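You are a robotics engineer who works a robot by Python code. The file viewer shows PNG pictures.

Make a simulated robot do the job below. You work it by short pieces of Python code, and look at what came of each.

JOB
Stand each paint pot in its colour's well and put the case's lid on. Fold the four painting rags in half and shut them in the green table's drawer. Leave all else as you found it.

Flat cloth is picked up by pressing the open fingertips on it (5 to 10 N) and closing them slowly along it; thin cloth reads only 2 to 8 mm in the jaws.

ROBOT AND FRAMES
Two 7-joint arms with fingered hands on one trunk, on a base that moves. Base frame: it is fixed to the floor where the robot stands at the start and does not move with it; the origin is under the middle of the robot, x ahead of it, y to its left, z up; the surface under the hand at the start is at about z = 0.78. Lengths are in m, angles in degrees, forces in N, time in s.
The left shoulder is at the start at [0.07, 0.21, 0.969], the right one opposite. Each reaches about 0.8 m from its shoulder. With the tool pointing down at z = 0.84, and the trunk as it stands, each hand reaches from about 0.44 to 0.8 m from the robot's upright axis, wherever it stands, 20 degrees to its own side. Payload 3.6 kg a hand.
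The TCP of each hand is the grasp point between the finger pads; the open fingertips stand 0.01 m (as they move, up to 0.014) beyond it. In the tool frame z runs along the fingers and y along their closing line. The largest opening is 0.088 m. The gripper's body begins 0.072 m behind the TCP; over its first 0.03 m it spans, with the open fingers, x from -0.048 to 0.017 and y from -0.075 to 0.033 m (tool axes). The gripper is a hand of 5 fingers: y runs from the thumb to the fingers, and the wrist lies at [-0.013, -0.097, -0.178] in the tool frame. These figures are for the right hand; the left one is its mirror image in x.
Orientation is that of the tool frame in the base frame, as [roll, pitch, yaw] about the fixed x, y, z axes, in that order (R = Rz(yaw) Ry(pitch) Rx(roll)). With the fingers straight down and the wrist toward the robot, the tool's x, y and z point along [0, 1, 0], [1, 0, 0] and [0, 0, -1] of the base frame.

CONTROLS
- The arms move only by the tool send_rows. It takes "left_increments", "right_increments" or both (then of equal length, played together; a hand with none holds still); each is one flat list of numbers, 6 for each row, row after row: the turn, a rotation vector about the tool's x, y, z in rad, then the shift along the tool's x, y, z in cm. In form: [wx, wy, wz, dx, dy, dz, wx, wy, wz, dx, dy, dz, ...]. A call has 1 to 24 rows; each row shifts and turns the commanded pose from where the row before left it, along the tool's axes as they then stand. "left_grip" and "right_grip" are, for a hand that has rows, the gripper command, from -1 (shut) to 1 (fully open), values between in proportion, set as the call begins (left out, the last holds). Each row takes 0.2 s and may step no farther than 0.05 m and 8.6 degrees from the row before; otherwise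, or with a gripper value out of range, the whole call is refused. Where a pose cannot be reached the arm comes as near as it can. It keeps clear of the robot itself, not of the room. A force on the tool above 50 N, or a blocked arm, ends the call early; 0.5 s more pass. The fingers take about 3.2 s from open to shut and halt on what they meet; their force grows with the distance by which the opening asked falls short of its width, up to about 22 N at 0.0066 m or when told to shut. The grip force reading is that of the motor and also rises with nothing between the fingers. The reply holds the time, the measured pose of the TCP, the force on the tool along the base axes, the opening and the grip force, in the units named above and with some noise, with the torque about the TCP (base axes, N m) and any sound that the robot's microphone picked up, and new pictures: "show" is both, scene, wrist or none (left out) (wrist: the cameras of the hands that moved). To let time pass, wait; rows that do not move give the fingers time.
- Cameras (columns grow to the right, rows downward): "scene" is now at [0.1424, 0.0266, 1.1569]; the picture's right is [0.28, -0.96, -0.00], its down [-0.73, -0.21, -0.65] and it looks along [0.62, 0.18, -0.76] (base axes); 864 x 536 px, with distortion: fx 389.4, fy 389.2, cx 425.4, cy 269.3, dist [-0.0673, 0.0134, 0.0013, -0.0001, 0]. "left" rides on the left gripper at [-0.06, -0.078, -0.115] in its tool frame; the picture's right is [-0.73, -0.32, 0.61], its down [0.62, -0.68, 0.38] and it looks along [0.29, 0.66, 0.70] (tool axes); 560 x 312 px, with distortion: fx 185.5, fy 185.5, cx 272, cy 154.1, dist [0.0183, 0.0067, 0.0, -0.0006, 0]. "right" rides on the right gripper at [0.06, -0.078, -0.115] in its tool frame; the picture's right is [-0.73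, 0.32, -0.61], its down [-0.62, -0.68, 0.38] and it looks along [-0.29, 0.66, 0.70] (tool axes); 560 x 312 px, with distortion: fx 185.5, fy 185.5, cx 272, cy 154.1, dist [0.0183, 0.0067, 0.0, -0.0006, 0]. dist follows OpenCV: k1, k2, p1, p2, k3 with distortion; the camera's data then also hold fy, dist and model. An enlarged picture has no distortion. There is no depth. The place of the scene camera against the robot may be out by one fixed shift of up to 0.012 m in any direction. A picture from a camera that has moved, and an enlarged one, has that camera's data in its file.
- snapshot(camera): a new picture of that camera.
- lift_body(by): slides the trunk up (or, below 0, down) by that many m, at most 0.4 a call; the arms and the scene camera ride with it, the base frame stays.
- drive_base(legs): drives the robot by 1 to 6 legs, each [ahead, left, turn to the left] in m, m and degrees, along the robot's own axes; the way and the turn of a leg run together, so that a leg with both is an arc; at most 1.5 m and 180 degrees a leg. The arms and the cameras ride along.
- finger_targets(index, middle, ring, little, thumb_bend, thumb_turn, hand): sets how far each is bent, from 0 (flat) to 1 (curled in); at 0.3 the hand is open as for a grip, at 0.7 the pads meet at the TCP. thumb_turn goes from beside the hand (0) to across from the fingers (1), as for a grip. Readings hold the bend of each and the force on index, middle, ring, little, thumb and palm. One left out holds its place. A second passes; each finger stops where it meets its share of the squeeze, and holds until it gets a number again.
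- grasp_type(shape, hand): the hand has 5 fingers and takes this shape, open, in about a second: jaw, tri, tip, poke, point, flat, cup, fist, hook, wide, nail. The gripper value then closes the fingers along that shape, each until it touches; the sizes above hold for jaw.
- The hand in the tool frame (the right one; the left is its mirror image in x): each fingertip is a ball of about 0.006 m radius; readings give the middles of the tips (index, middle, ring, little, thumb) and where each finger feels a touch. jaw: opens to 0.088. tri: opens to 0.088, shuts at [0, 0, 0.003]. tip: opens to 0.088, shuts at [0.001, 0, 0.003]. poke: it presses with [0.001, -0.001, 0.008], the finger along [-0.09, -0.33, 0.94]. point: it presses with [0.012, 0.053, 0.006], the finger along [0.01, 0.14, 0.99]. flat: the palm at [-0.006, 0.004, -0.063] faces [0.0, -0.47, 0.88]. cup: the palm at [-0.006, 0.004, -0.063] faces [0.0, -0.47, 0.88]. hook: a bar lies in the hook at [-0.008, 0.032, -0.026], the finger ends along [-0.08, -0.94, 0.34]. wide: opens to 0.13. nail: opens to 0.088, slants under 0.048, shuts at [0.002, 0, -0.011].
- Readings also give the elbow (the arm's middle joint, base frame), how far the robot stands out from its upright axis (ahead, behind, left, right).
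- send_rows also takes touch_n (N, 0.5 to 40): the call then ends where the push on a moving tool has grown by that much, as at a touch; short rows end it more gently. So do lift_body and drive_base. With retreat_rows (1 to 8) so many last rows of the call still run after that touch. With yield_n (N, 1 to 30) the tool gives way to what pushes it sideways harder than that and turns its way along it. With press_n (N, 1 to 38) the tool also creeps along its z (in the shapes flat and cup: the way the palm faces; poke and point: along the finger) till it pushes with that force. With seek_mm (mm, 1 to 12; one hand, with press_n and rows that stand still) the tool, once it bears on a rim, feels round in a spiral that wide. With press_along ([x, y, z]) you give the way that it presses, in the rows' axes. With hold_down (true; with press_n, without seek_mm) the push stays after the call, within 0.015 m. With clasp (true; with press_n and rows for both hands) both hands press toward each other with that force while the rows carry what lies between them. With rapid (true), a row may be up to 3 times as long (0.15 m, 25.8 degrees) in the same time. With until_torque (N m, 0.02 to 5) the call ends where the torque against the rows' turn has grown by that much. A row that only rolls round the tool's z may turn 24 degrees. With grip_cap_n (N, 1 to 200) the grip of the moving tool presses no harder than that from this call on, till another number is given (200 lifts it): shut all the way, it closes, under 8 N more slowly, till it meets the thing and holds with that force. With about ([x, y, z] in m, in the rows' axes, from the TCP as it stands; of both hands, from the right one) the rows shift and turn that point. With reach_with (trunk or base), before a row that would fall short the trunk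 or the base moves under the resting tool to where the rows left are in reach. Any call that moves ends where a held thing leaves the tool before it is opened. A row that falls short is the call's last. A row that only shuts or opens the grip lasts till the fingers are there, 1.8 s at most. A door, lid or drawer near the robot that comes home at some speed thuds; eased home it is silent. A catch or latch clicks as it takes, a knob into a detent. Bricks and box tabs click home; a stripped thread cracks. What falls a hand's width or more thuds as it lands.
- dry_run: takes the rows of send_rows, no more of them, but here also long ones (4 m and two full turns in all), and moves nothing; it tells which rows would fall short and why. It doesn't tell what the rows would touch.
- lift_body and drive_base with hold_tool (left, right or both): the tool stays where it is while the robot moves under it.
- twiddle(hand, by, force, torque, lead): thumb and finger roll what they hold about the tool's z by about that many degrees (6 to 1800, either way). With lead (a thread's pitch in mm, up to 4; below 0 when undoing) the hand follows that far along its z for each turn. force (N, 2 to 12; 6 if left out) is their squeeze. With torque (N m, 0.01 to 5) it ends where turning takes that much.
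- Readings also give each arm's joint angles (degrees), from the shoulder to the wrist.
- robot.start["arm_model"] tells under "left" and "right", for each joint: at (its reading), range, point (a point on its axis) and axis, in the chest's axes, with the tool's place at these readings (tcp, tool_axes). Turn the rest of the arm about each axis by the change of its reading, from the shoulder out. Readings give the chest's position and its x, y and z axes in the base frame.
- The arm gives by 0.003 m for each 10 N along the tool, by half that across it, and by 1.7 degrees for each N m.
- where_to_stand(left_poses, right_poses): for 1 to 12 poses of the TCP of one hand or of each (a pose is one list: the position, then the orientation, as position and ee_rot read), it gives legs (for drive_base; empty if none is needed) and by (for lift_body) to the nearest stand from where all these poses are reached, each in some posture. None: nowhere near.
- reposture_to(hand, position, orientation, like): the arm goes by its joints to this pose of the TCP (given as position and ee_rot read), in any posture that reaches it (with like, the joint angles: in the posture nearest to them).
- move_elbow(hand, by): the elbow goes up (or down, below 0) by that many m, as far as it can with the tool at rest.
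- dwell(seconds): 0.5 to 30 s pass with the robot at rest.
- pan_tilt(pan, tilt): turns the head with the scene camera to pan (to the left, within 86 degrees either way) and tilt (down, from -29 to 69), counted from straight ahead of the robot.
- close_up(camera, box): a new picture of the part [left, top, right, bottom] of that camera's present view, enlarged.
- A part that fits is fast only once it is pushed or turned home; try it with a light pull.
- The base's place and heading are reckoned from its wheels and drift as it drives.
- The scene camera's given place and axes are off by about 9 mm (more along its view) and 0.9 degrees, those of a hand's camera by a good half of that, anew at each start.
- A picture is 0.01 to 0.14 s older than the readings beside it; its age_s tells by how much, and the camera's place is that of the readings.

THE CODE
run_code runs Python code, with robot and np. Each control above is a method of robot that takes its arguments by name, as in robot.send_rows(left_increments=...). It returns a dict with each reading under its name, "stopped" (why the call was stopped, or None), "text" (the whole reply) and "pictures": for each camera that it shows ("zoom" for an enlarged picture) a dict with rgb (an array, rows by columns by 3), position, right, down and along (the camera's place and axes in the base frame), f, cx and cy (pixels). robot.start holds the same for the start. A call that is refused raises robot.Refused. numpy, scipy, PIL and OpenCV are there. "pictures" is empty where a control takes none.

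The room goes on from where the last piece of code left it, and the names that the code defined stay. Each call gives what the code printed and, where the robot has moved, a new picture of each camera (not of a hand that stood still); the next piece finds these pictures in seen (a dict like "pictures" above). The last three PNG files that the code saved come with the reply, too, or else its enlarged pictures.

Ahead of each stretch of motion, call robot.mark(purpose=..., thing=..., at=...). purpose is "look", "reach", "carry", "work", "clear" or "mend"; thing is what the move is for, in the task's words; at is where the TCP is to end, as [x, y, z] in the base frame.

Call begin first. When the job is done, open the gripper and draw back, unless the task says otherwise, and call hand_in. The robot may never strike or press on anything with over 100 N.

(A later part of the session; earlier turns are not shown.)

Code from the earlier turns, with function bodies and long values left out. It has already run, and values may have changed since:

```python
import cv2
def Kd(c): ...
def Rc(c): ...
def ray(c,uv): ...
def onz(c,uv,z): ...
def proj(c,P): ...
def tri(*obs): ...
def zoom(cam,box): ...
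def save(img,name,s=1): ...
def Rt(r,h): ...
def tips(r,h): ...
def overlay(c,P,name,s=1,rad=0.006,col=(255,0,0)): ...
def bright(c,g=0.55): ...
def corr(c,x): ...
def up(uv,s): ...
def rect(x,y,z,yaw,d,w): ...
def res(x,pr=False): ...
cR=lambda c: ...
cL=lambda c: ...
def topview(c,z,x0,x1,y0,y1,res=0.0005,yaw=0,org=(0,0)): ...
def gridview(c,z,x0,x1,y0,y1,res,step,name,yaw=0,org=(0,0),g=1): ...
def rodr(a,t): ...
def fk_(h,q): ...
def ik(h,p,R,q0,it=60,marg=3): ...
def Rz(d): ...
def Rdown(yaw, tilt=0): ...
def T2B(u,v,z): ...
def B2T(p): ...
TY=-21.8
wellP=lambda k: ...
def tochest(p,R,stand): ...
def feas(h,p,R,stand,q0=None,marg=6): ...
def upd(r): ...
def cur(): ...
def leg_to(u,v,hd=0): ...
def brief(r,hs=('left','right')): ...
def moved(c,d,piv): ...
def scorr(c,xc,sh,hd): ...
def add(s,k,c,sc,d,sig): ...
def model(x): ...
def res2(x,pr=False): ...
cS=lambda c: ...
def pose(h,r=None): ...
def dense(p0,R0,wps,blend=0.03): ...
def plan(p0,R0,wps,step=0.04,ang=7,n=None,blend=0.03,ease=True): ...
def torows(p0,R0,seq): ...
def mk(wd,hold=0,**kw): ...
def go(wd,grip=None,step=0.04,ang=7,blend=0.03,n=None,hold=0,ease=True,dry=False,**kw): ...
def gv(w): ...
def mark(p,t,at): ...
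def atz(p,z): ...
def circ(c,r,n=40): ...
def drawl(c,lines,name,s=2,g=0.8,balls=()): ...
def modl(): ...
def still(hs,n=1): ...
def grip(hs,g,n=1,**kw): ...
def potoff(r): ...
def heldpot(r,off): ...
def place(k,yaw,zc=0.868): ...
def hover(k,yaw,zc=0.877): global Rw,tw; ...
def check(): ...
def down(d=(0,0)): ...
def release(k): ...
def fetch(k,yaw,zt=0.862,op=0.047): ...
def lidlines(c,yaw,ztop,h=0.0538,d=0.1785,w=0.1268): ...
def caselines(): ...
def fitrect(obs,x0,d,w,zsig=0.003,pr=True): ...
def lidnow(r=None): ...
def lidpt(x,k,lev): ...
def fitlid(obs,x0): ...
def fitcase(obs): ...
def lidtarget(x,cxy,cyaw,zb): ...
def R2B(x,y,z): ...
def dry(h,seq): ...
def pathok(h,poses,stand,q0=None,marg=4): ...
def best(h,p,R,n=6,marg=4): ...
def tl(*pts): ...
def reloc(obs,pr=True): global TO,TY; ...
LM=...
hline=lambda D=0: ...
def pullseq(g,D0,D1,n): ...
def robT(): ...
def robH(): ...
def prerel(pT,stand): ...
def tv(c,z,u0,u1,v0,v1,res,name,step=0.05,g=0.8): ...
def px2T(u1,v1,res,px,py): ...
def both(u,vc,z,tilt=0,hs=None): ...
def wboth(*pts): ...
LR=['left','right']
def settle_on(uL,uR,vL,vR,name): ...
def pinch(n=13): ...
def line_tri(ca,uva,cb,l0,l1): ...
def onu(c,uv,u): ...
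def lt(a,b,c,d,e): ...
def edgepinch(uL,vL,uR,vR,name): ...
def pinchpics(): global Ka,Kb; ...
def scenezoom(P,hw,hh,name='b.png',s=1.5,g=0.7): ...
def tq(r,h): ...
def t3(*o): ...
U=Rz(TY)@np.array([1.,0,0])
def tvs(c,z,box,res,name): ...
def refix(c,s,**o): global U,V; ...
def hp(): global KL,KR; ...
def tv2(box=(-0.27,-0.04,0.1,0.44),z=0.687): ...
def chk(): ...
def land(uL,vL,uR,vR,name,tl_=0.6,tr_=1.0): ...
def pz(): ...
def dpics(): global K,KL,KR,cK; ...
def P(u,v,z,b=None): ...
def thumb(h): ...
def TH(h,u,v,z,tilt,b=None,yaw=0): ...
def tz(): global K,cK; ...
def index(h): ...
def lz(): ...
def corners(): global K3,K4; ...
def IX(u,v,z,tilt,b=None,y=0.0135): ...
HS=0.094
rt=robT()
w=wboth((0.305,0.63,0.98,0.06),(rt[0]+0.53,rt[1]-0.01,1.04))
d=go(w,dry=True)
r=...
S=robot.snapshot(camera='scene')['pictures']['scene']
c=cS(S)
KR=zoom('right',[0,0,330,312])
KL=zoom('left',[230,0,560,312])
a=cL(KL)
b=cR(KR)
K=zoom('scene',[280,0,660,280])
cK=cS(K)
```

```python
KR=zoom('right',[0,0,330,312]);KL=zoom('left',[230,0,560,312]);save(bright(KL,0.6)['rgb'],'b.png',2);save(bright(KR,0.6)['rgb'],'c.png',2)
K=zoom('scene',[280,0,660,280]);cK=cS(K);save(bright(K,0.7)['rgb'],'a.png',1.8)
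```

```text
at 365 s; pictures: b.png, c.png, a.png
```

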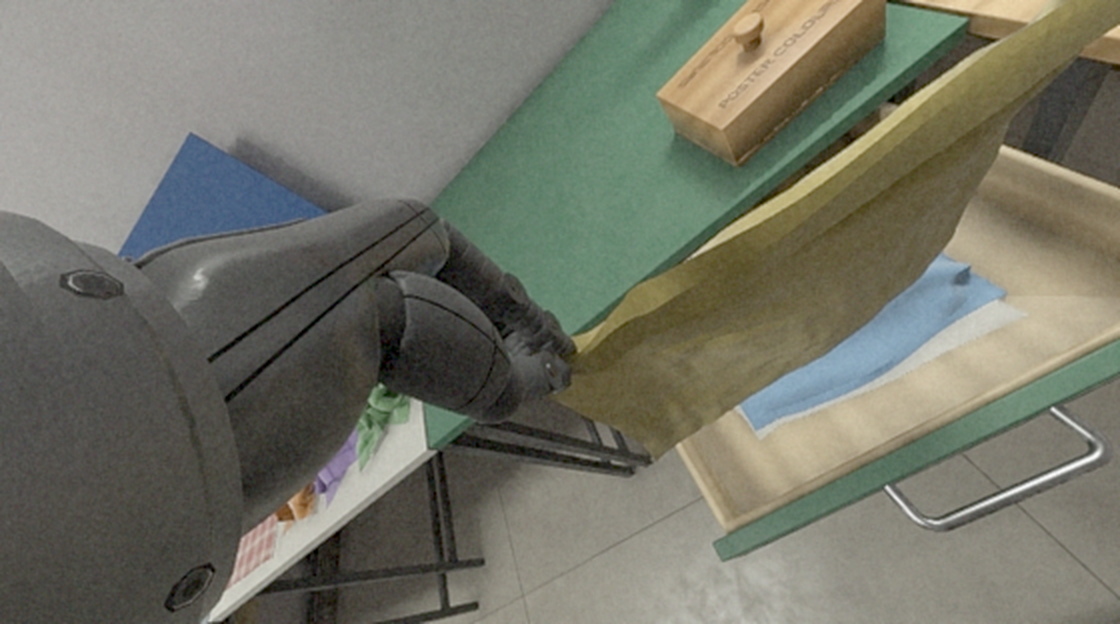

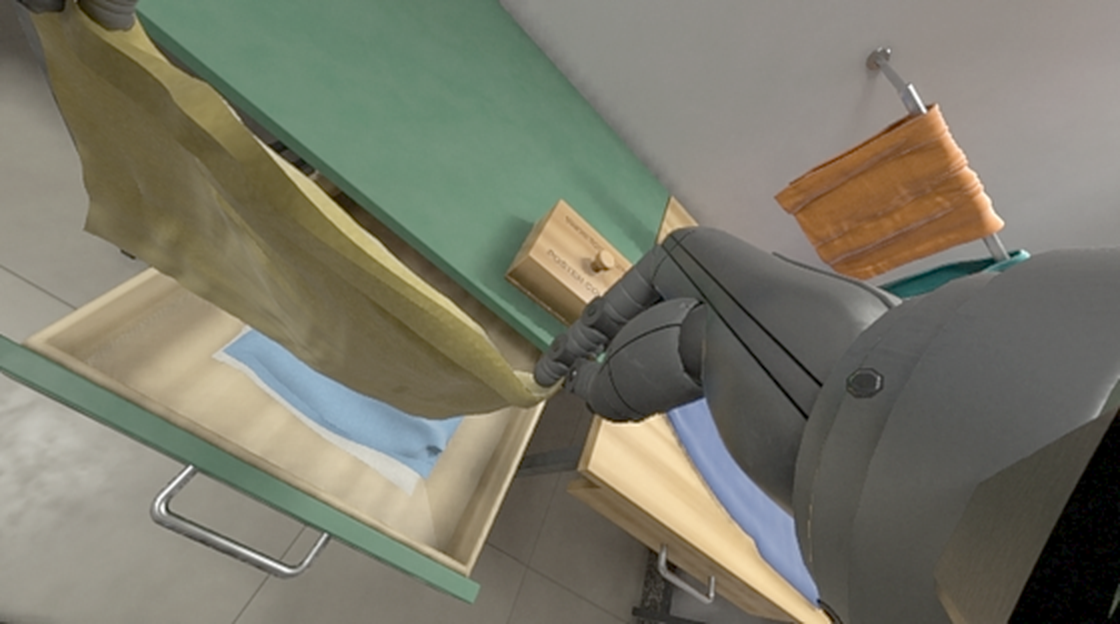

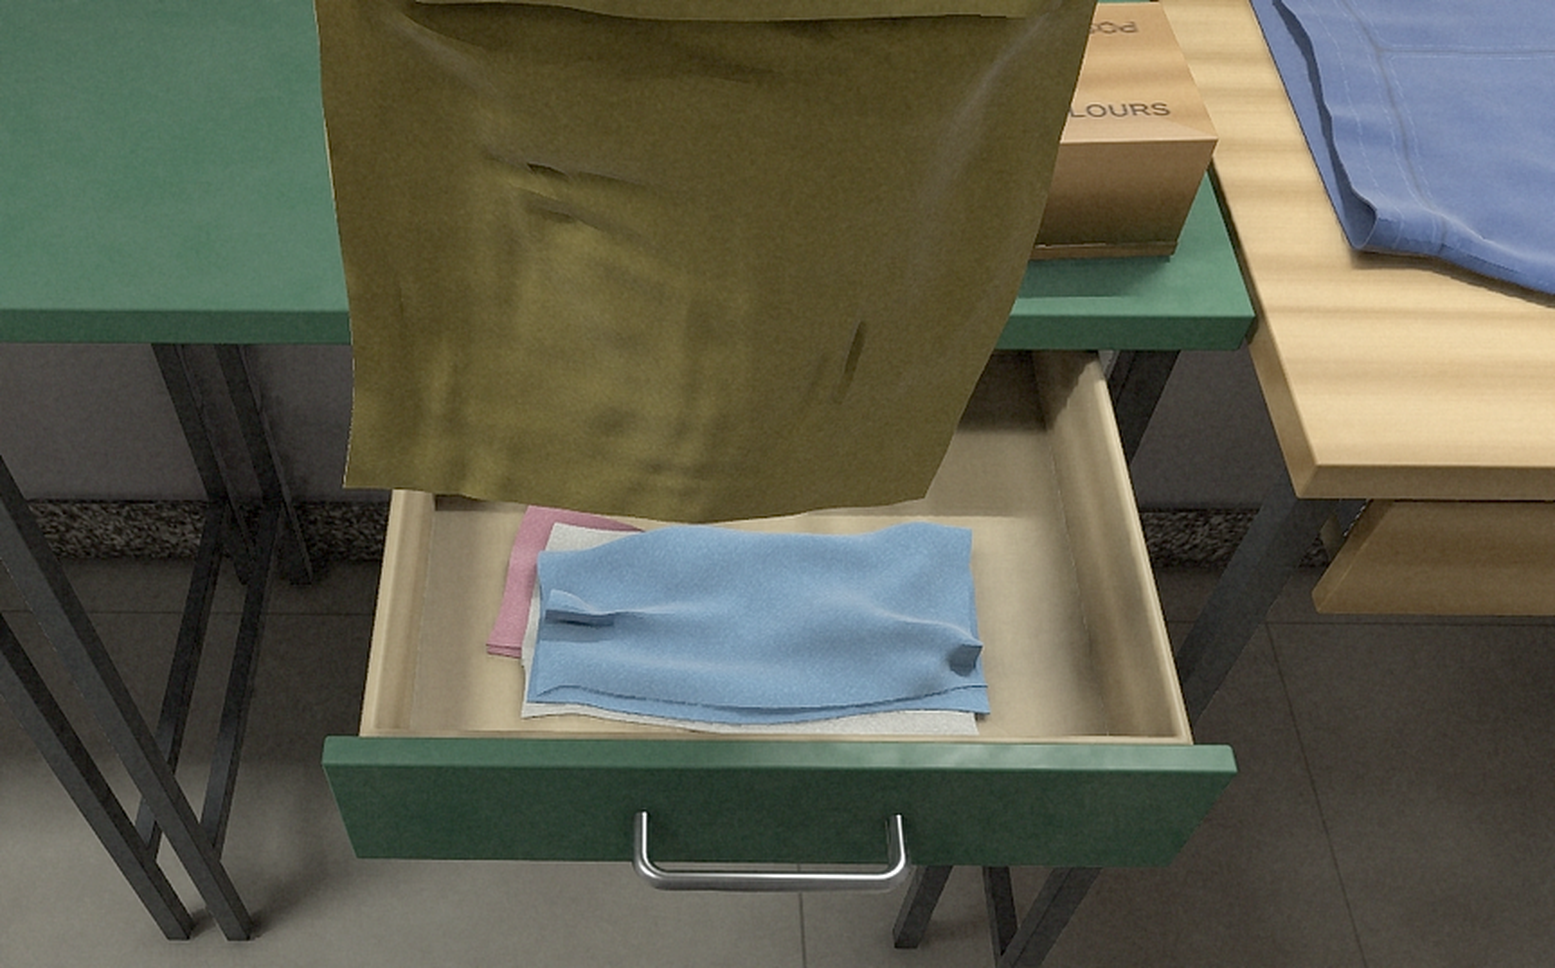

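```python
a=cL(KL);b=cR(KR)
t3((cK,(344,486)),(a,(654,464)),(b,(84,229)))
t3((cK,(924,498)),(a,(952,236)),(b,(437,420)))
t3((cK,(924,498)),(a,(952,236)))
t3((cK,(700,523)),(a,(825,350)),(b,(260,330)))
```

```text
[-0.1984  0.4447  0.8441] [0.0006, 0.0023, 0.0017]
[-0.1675  0.1928  0.8169] [0.0061, 0.007, 0.0011]
[-0.1672  0.1921  0.8164] [0.0065, 0.0065]
[-0.2005  0.3113  0.8485] [0.0195, 0.013, 0.0263]
at 365 s; pictures: none, as the robot has not moved
```

```python
o,v=ray(cK,up((924,498),1.8));pts=[o+v*((T2B(u,0,0)-o)@U)/(v@U) for u in (-0.21,-0.2,-0.19,-0.18,-0.17,-0.16)]
print([B2T(p) for p in pts])
Ka=zoom('right',[130,160,260,240]);Kb=zoom('left',[440,80,540,160])
ims=[]
for k,cf in ((Ka,cR),(Kb,cL)):
    im=np.ascontiguousarray(bright(k,0.6)['rgb']).astype(np.uint8)
    for i,q in enumerate(proj(cf(k),np.array(pts))): cv2.circle(im,(int(q[0]),int(q[1])),2,(255,0,0) if i else (0,0,255),-1)
    ims.append(im)
save(np.vstack(ims),'a.png',1.8)
```

```text
[array([-0.21  ,  0.2095,  0.8522]), array([-0.2   ,  0.2067,  0.8428]), array([-0.19  ,  0.2038,  0.8335]), array([-0.18  ,  0.201 ,  0.8241]), array([-0.17  ,  0.1981,  0.8148]), array([-0.16  ,  0.1952,  0.8054])]
at 365 s; pictures: a.png
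```

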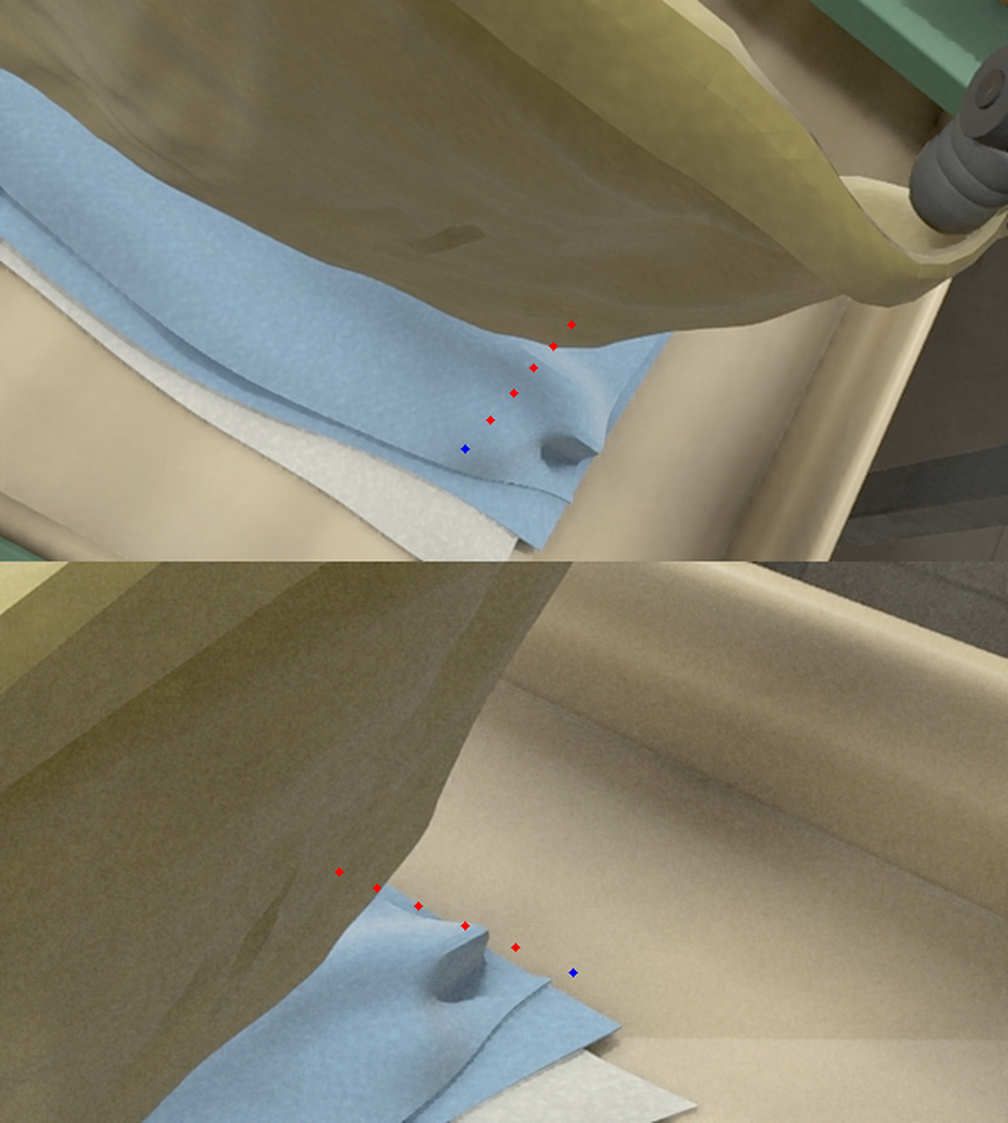

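```python
R0=Rdown(TY);VC=0.262
w={'left':[P(-0.195,VC+0.10,1.0,0.03),P(-0.193,VC+0.092,0.94,0.02),P(-0.19,VC+0.092,0.897,0.01),P(-0.052,VC+0.092,0.768)],
   'right':[P(-0.207,VC-0.087,1.015,0.03),P(-0.212,VC-0.094,0.962,0.02),P(-0.209,VC-0.094,0.92,0.01),P(-0.052,VC-0.095,0.785)]}
d=go(w,dry=True);print(d[:100]);assert d.startswith('every')
mark('work','yellow painting rag',w['left'][-1][0])
r=go(w,step=0.018);brief(r)
def dpics():
    global K,KR,KL,cK
    K=zoom('scene',[340,80,610,245]);cK=cS(K);save(bright(K,0.7)['rgb'],'a.png',1.8)
    KR=zoom('right',[0,0,400,312]);KL=zoom('left',[160,0,560,312]);save(bright(KL,0.6)['rgb'],'b.png',2);save(bright(KR,0.6)['rgb'],'c.png',2)
dpics()
```

```text
every row is in reach
left fingertips at the last pose, as now bent (base frame): [[0.561, 0.216, 0.
t 369.9 stopped None base [-0.0834, 0.4506, -22.5] chest [-0.0773, 0.448, 1.0506]
  left T [-0.0514  0.354   0.7673] rot [-179.9, -0.2, 67.6] F [-0.6, -0.7, 0.3] w 0.0027 g 19.8 ff [0.1, 0.1, 0.0, 0.0, 0.0, 0.0] q [92.0, 9.6, -116.5, 61.6, 67.5, -48.4, 69.3]
  right T [-0.051   0.1674  0.7841] rot [-180.0, -0.1, 67.5] F [-0.2, 0.5, 0.0] w 0.0 g 20.7 ff [0.0, 0.0, 0.1, 0.1, 0.0, 0.1] q [98.3, 25.1, -122.2, 72.1, -109.1, 41.8, -116.5]
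at 370 s; pictures: scene, right, left, a.png, b.png, c.png
```

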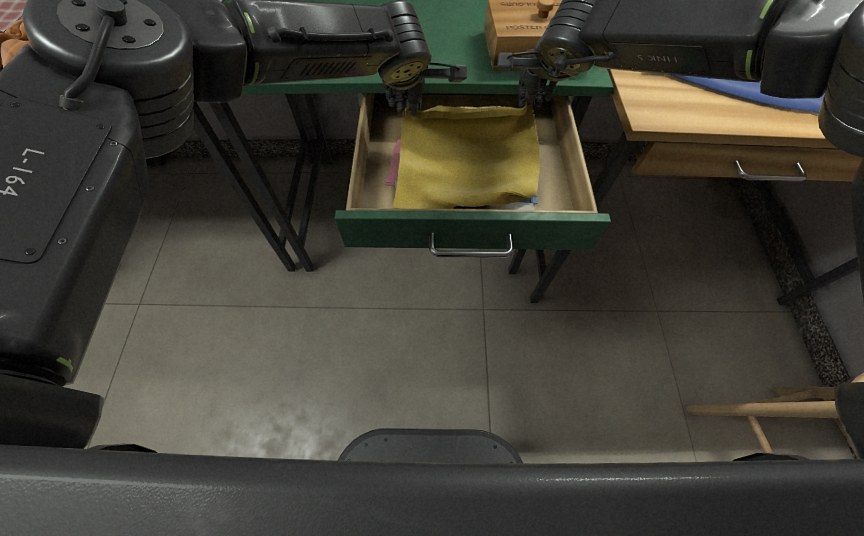

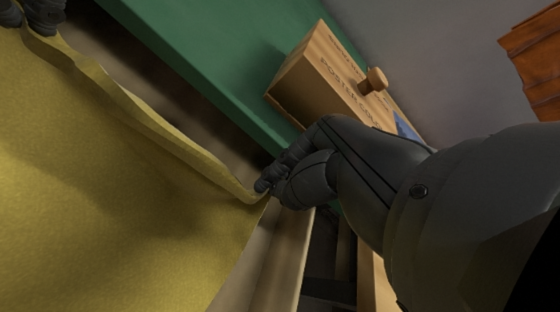

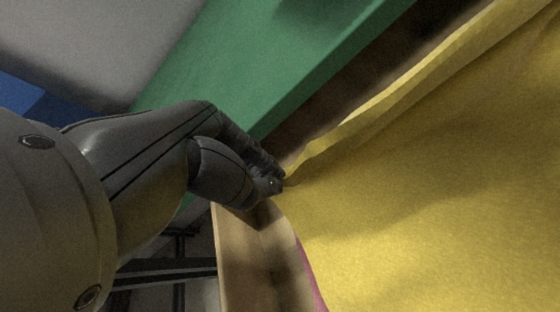

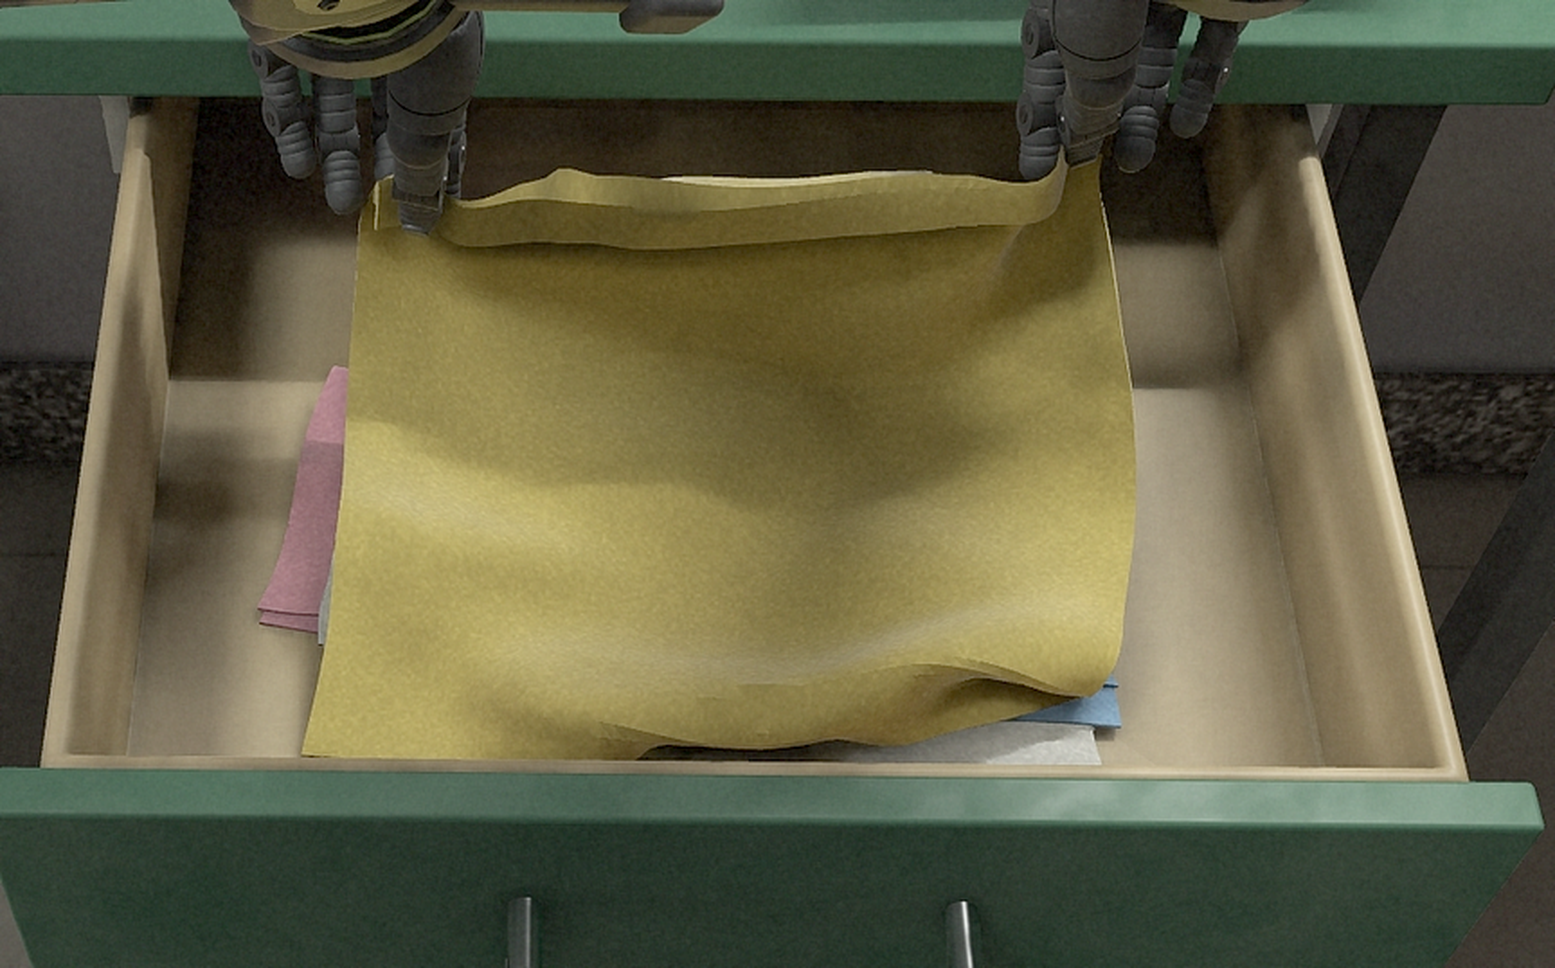

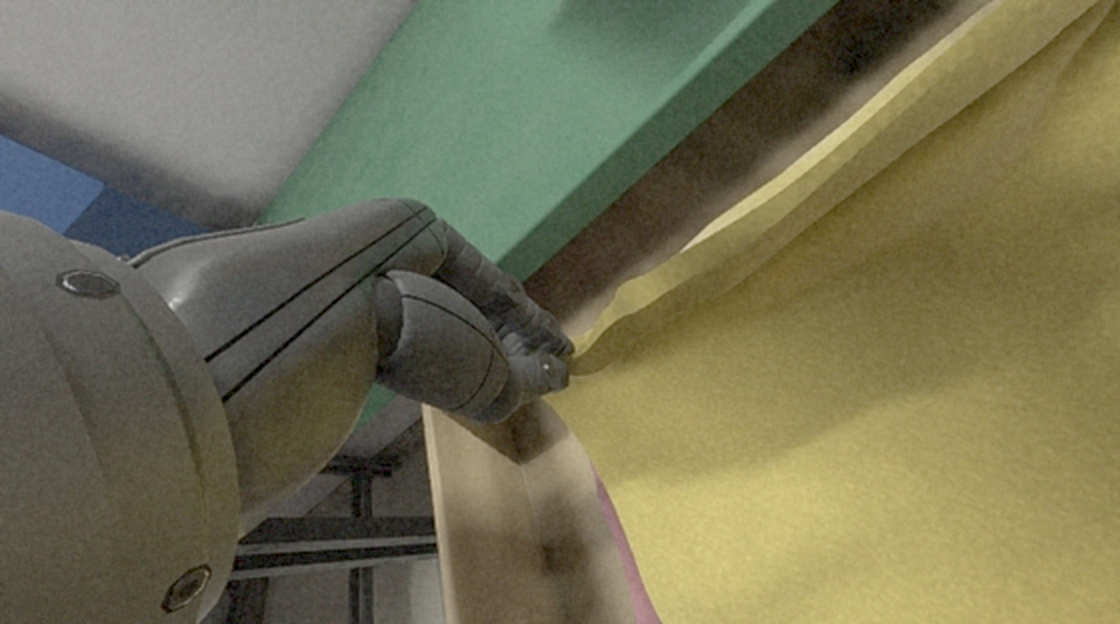

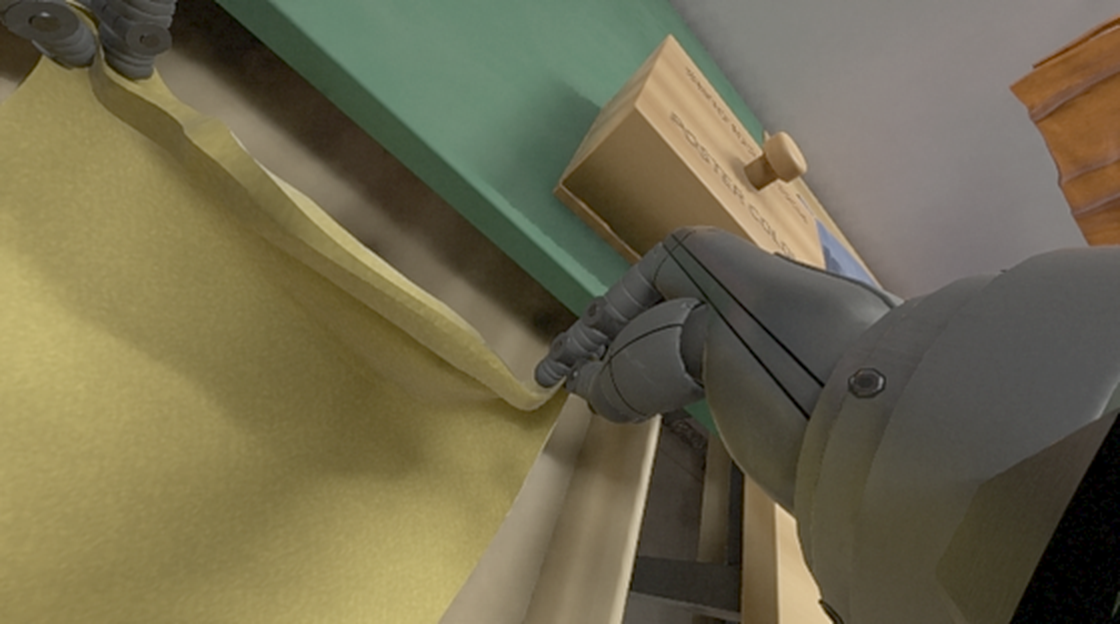

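```python
w={'left':[P(-0.125,VC+0.092,0.85,0.03),P(-0.20,VC+0.091,0.912)],
   'right':[P(-0.135,VC-0.094,0.872,0.03),P(-0.222,VC-0.093,0.936)]}
d=go(w,dry=True);print(d[:100]);assert d.startswith('every')
mark('mend','yellow painting rag',w['left'][-1][0])
r=go(w,step=0.018);brief(r);dpics()
```

```text
every row is in reach
left fingertips at the last pose, as now bent (base frame): [[0.424, 0.275, 0.
t 373.6 stopped None base [-0.0834, 0.4506, -22.5] chest [-0.0783, 0.4485, 1.0497]
  left T [-0.2001  0.3544  0.912 ] rot [180.0, 0.3, 67.0] F [-0.2, -1.2, 0.7] w 0.0027 g 19.9 ff [0.0, 0.1, 0.1, 0.0, 0.1, 0.0] q [115.2, 25.9, -111.6, 108.8, 69.8, -68.4, 88.8]
  right T [-0.2221  0.1702  0.9367] rot [-180.0, -0.1, 67.1] F [0.0, 1.1, -0.6] w 0.0 g 20.0 ff [0.0, 0.0, 0.0, 0.0, 0.1, 0.0] q [126.1, 44.8, -119.5, 120.4, -107.1, 64.7, -100.1]
at 375 s; pictures: scene, right, left, a.png, b.png, c.png
```

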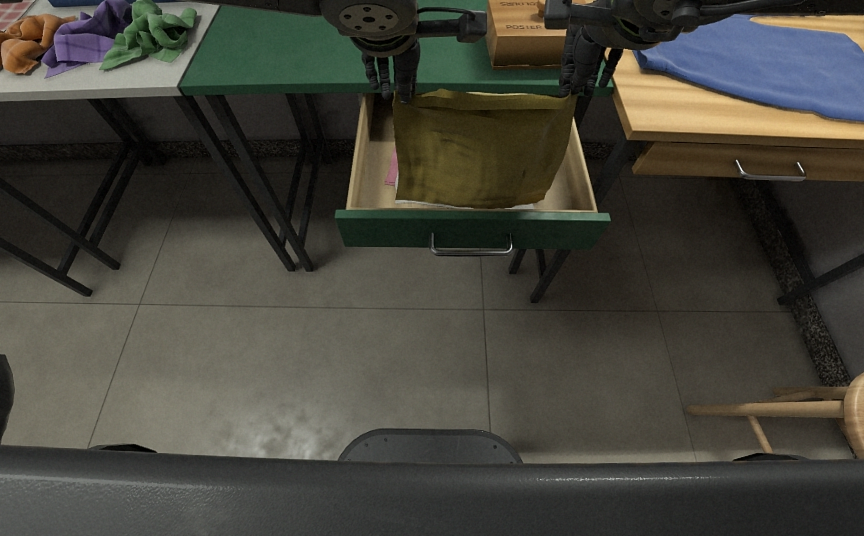

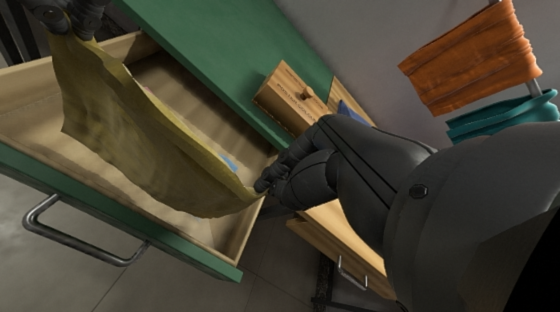

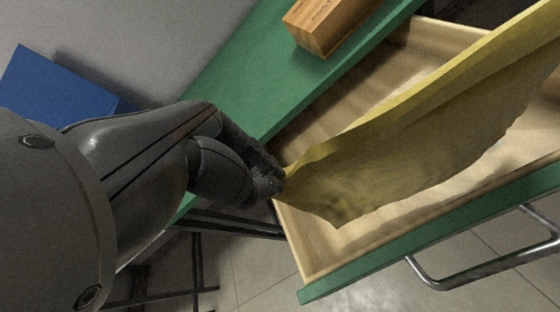

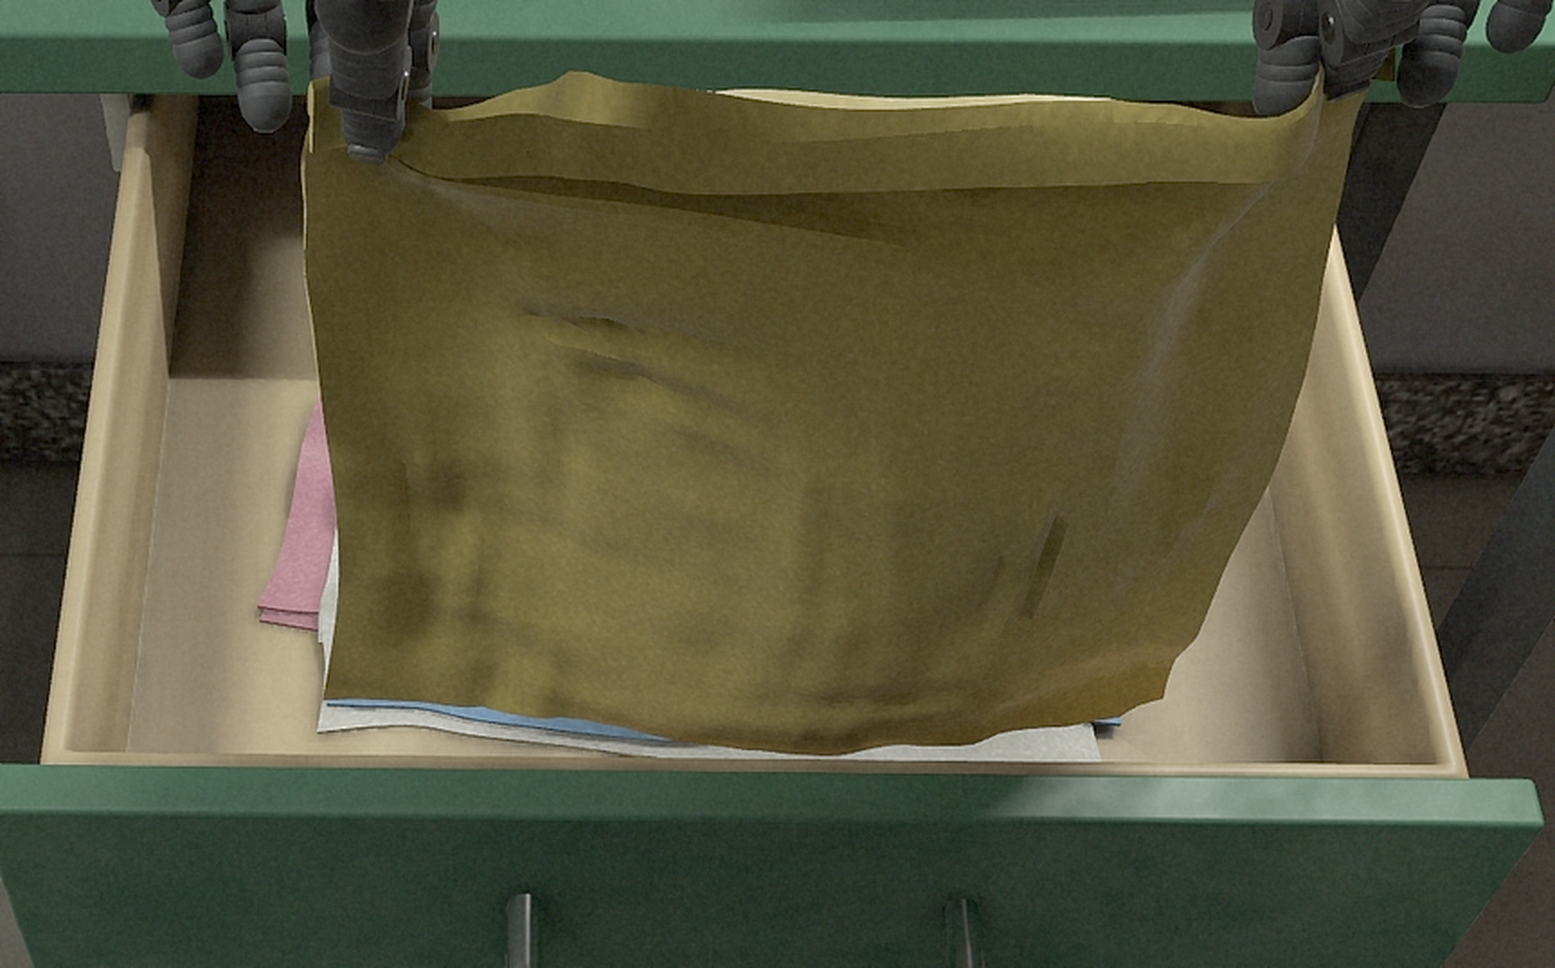

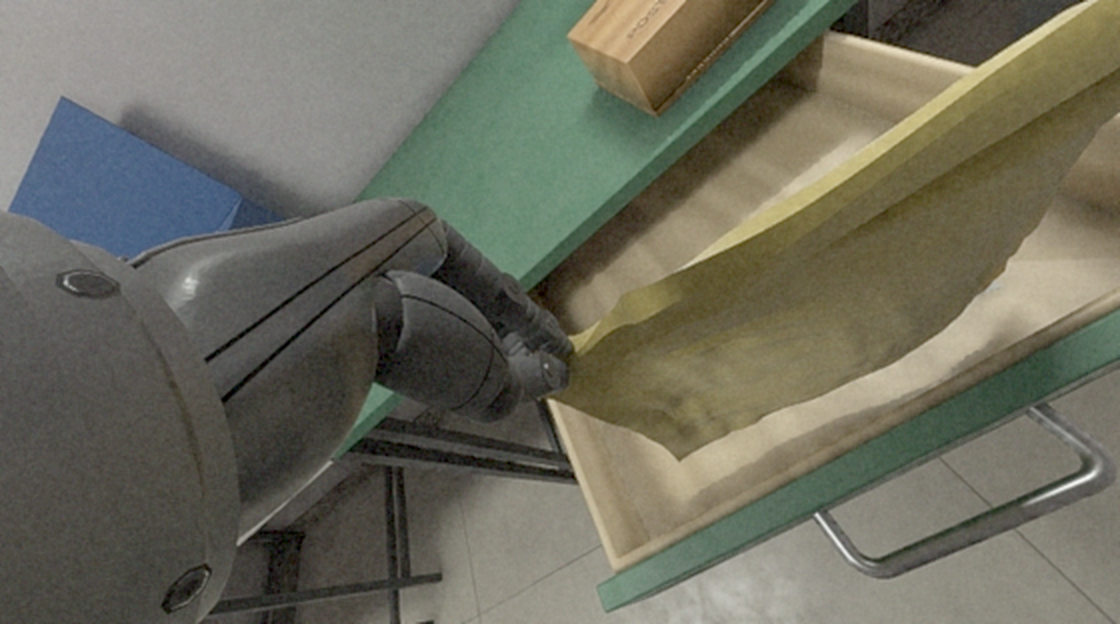

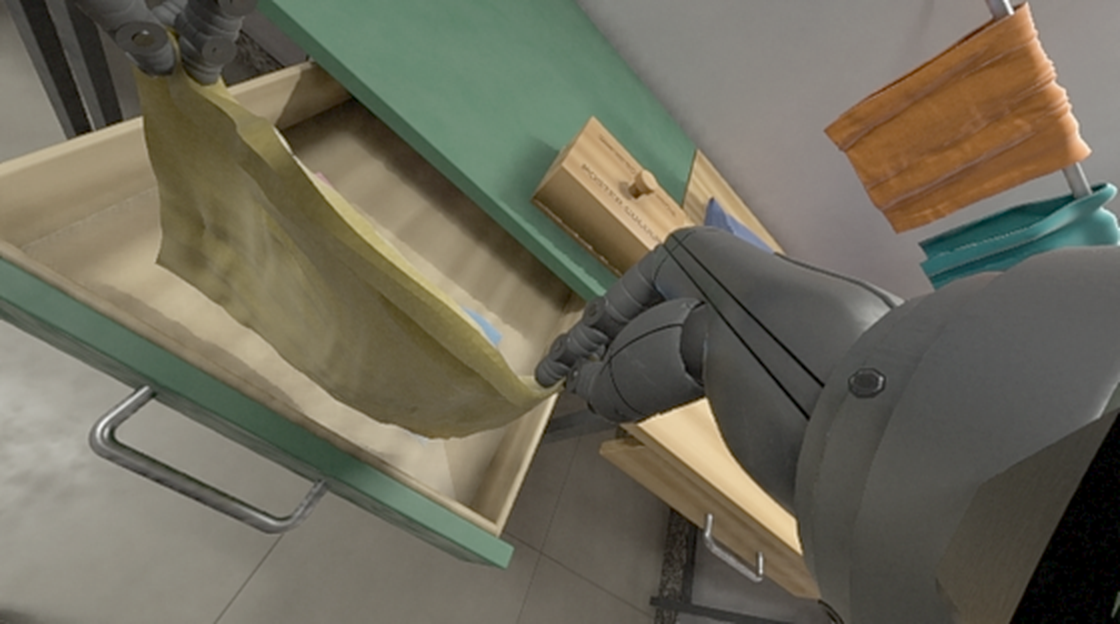

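```python
r=robot.dwell(seconds=0.5) if False else None
print(B2T(pose('left')[0]),B2T(pose('right')[0]))
import inspect
dpics()
```

```text
[-0.2001  0.3544  0.912 ] [-0.2221  0.1702  0.9367]
at 375 s; pictures: a.png, b.png, c.png
```

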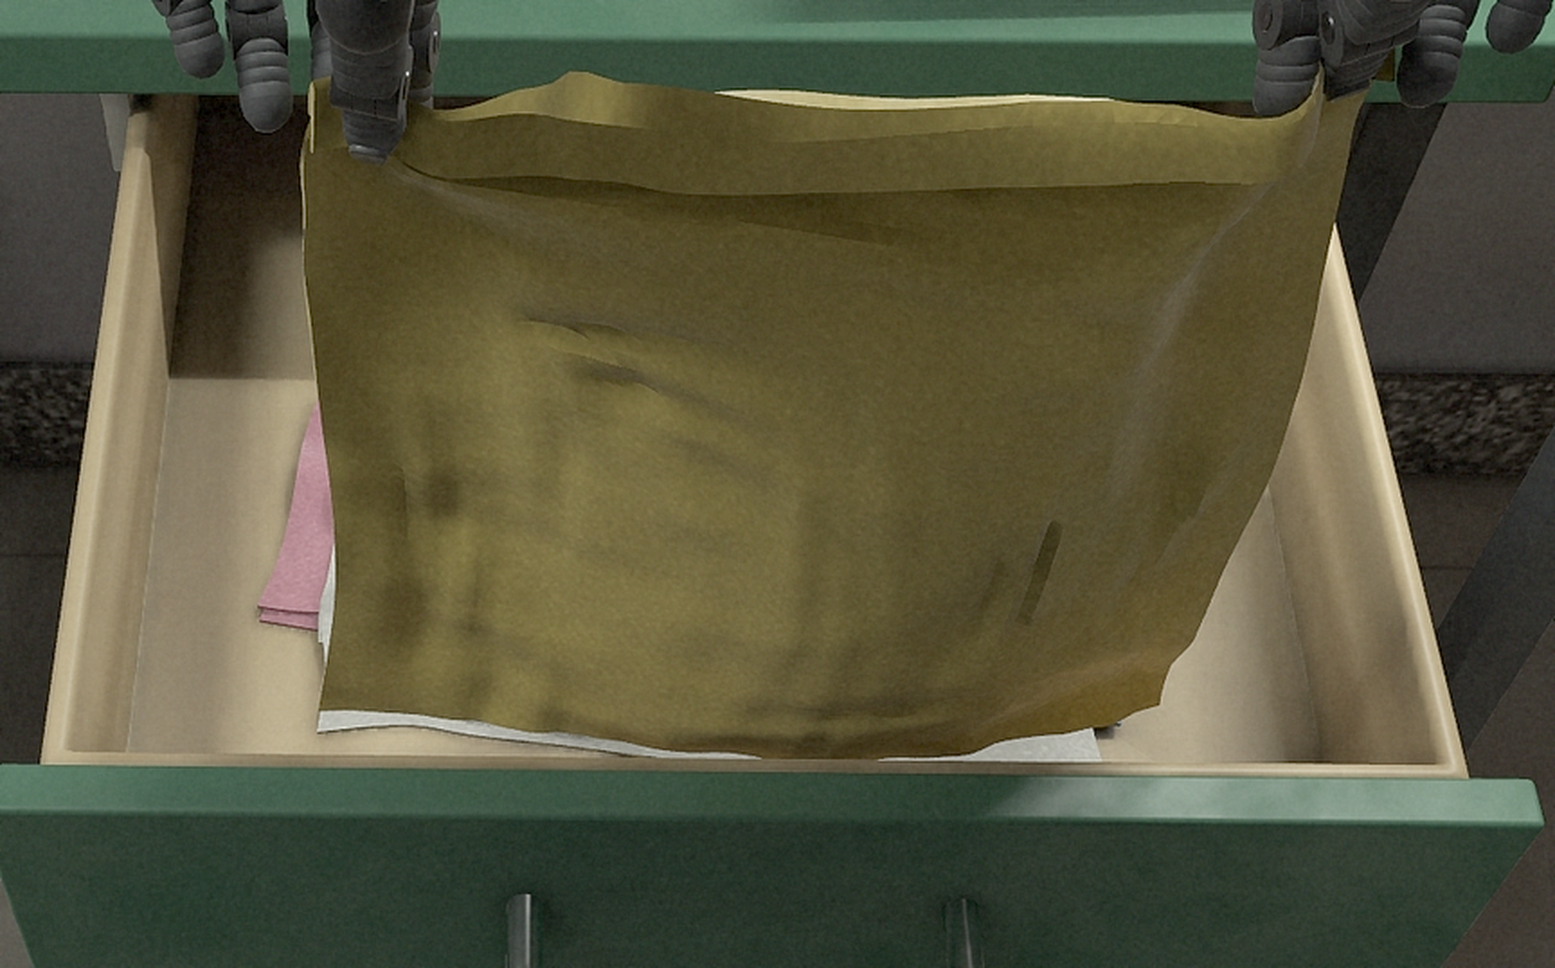

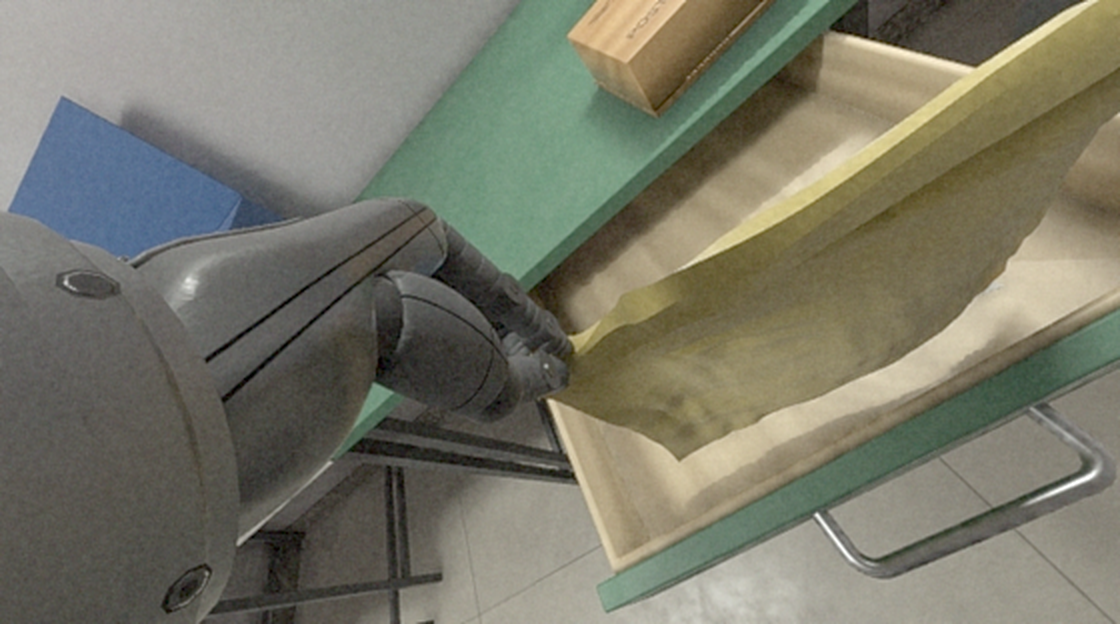

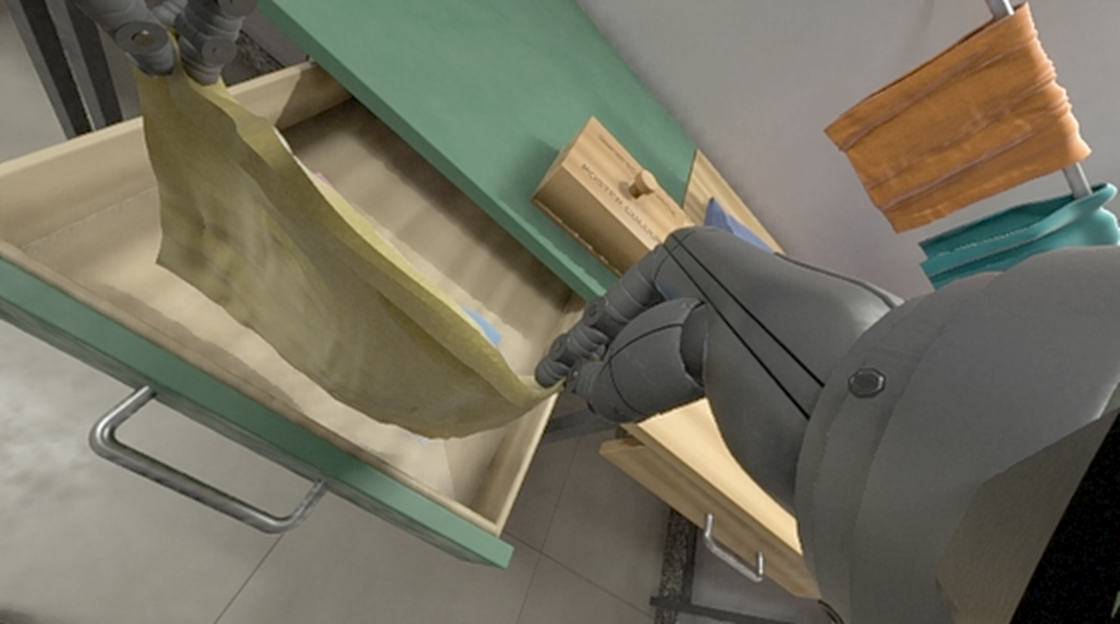

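```python
VC=0.262
wd={'left':[P(-0.19,VC+0.092,0.888),P(-0.145,VC+0.092,0.868),P(-0.115,VC+0.092,0.84)],
    'right':[P(-0.215,VC-0.094,0.917),P(-0.15,VC-0.094,0.897),P(-0.118,VC-0.094,0.865)]}
print(go(wd,step=0.018,dry=True))
mark('work','yellow rag',T2B(-0.115,VC+0.092,0.84))
r=go(wd,step=0.018)
brief(r,HS)
dpics()
```

```text
every row is in reach
left fingertips at the last pose, as now bent (base frame): [[0.503, 0.241, 0.836], [0.514, 0.252, 0.839], [0.511, 0.269, 0.84], [0.518, 0.28, 0.85], [0.498, 0.249, 0.839]]
right fingertips at the last pose, as now bent (base frame): [[0.425, 0.083, 0.864], [0.436, 0.063, 0.862], [0.418, 0.056, 0.865], [0.414, 0.043, 0.875], [0.427, 0.07, 0.867]]
t 377.0 stopped None base [-0.0834, 0.4506, -22.5] chest [-0.0778, 0.4483, 1.05]
Traceback (most recent call last):
  File "code174", line 7, in <module>
    brief(r,HS)
    ~~~~~^^^^^^
  File "code11", line 13, in brief
    for h in hs:
             ^^
TypeError: 'float' object is not iterable
at 377 s; pictures: scene, right, left
```

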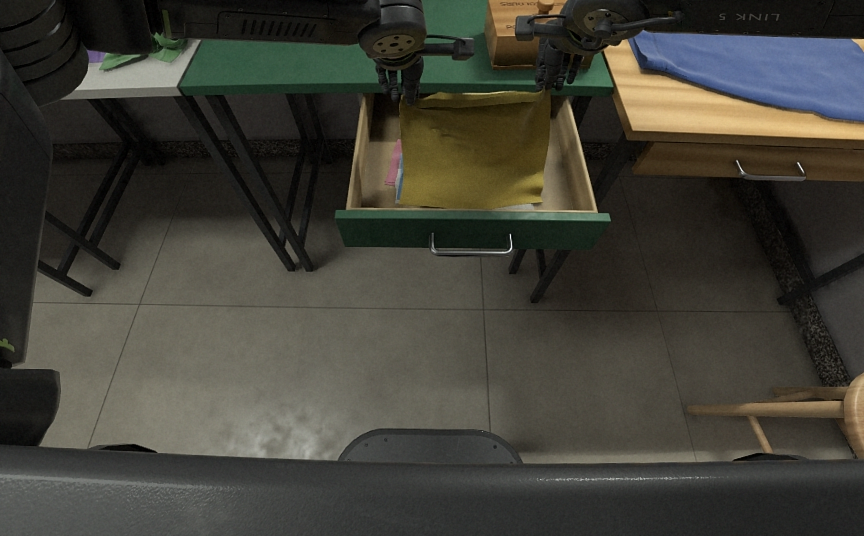

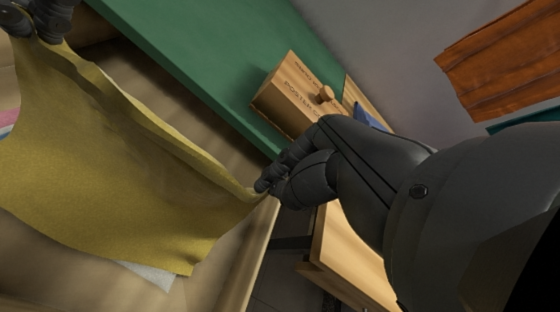

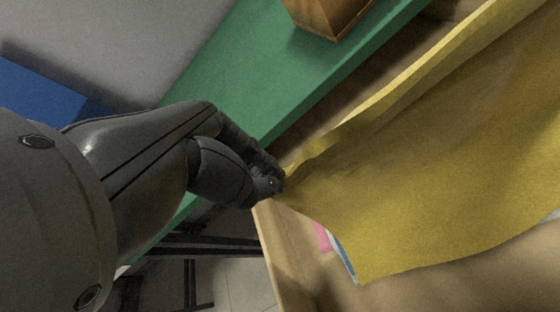

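```python
print(LR,HS)
dpics()
```

```text
['left', 'right'] 0.094
at 377 s; pictures: a.png, b.png, c.png
```

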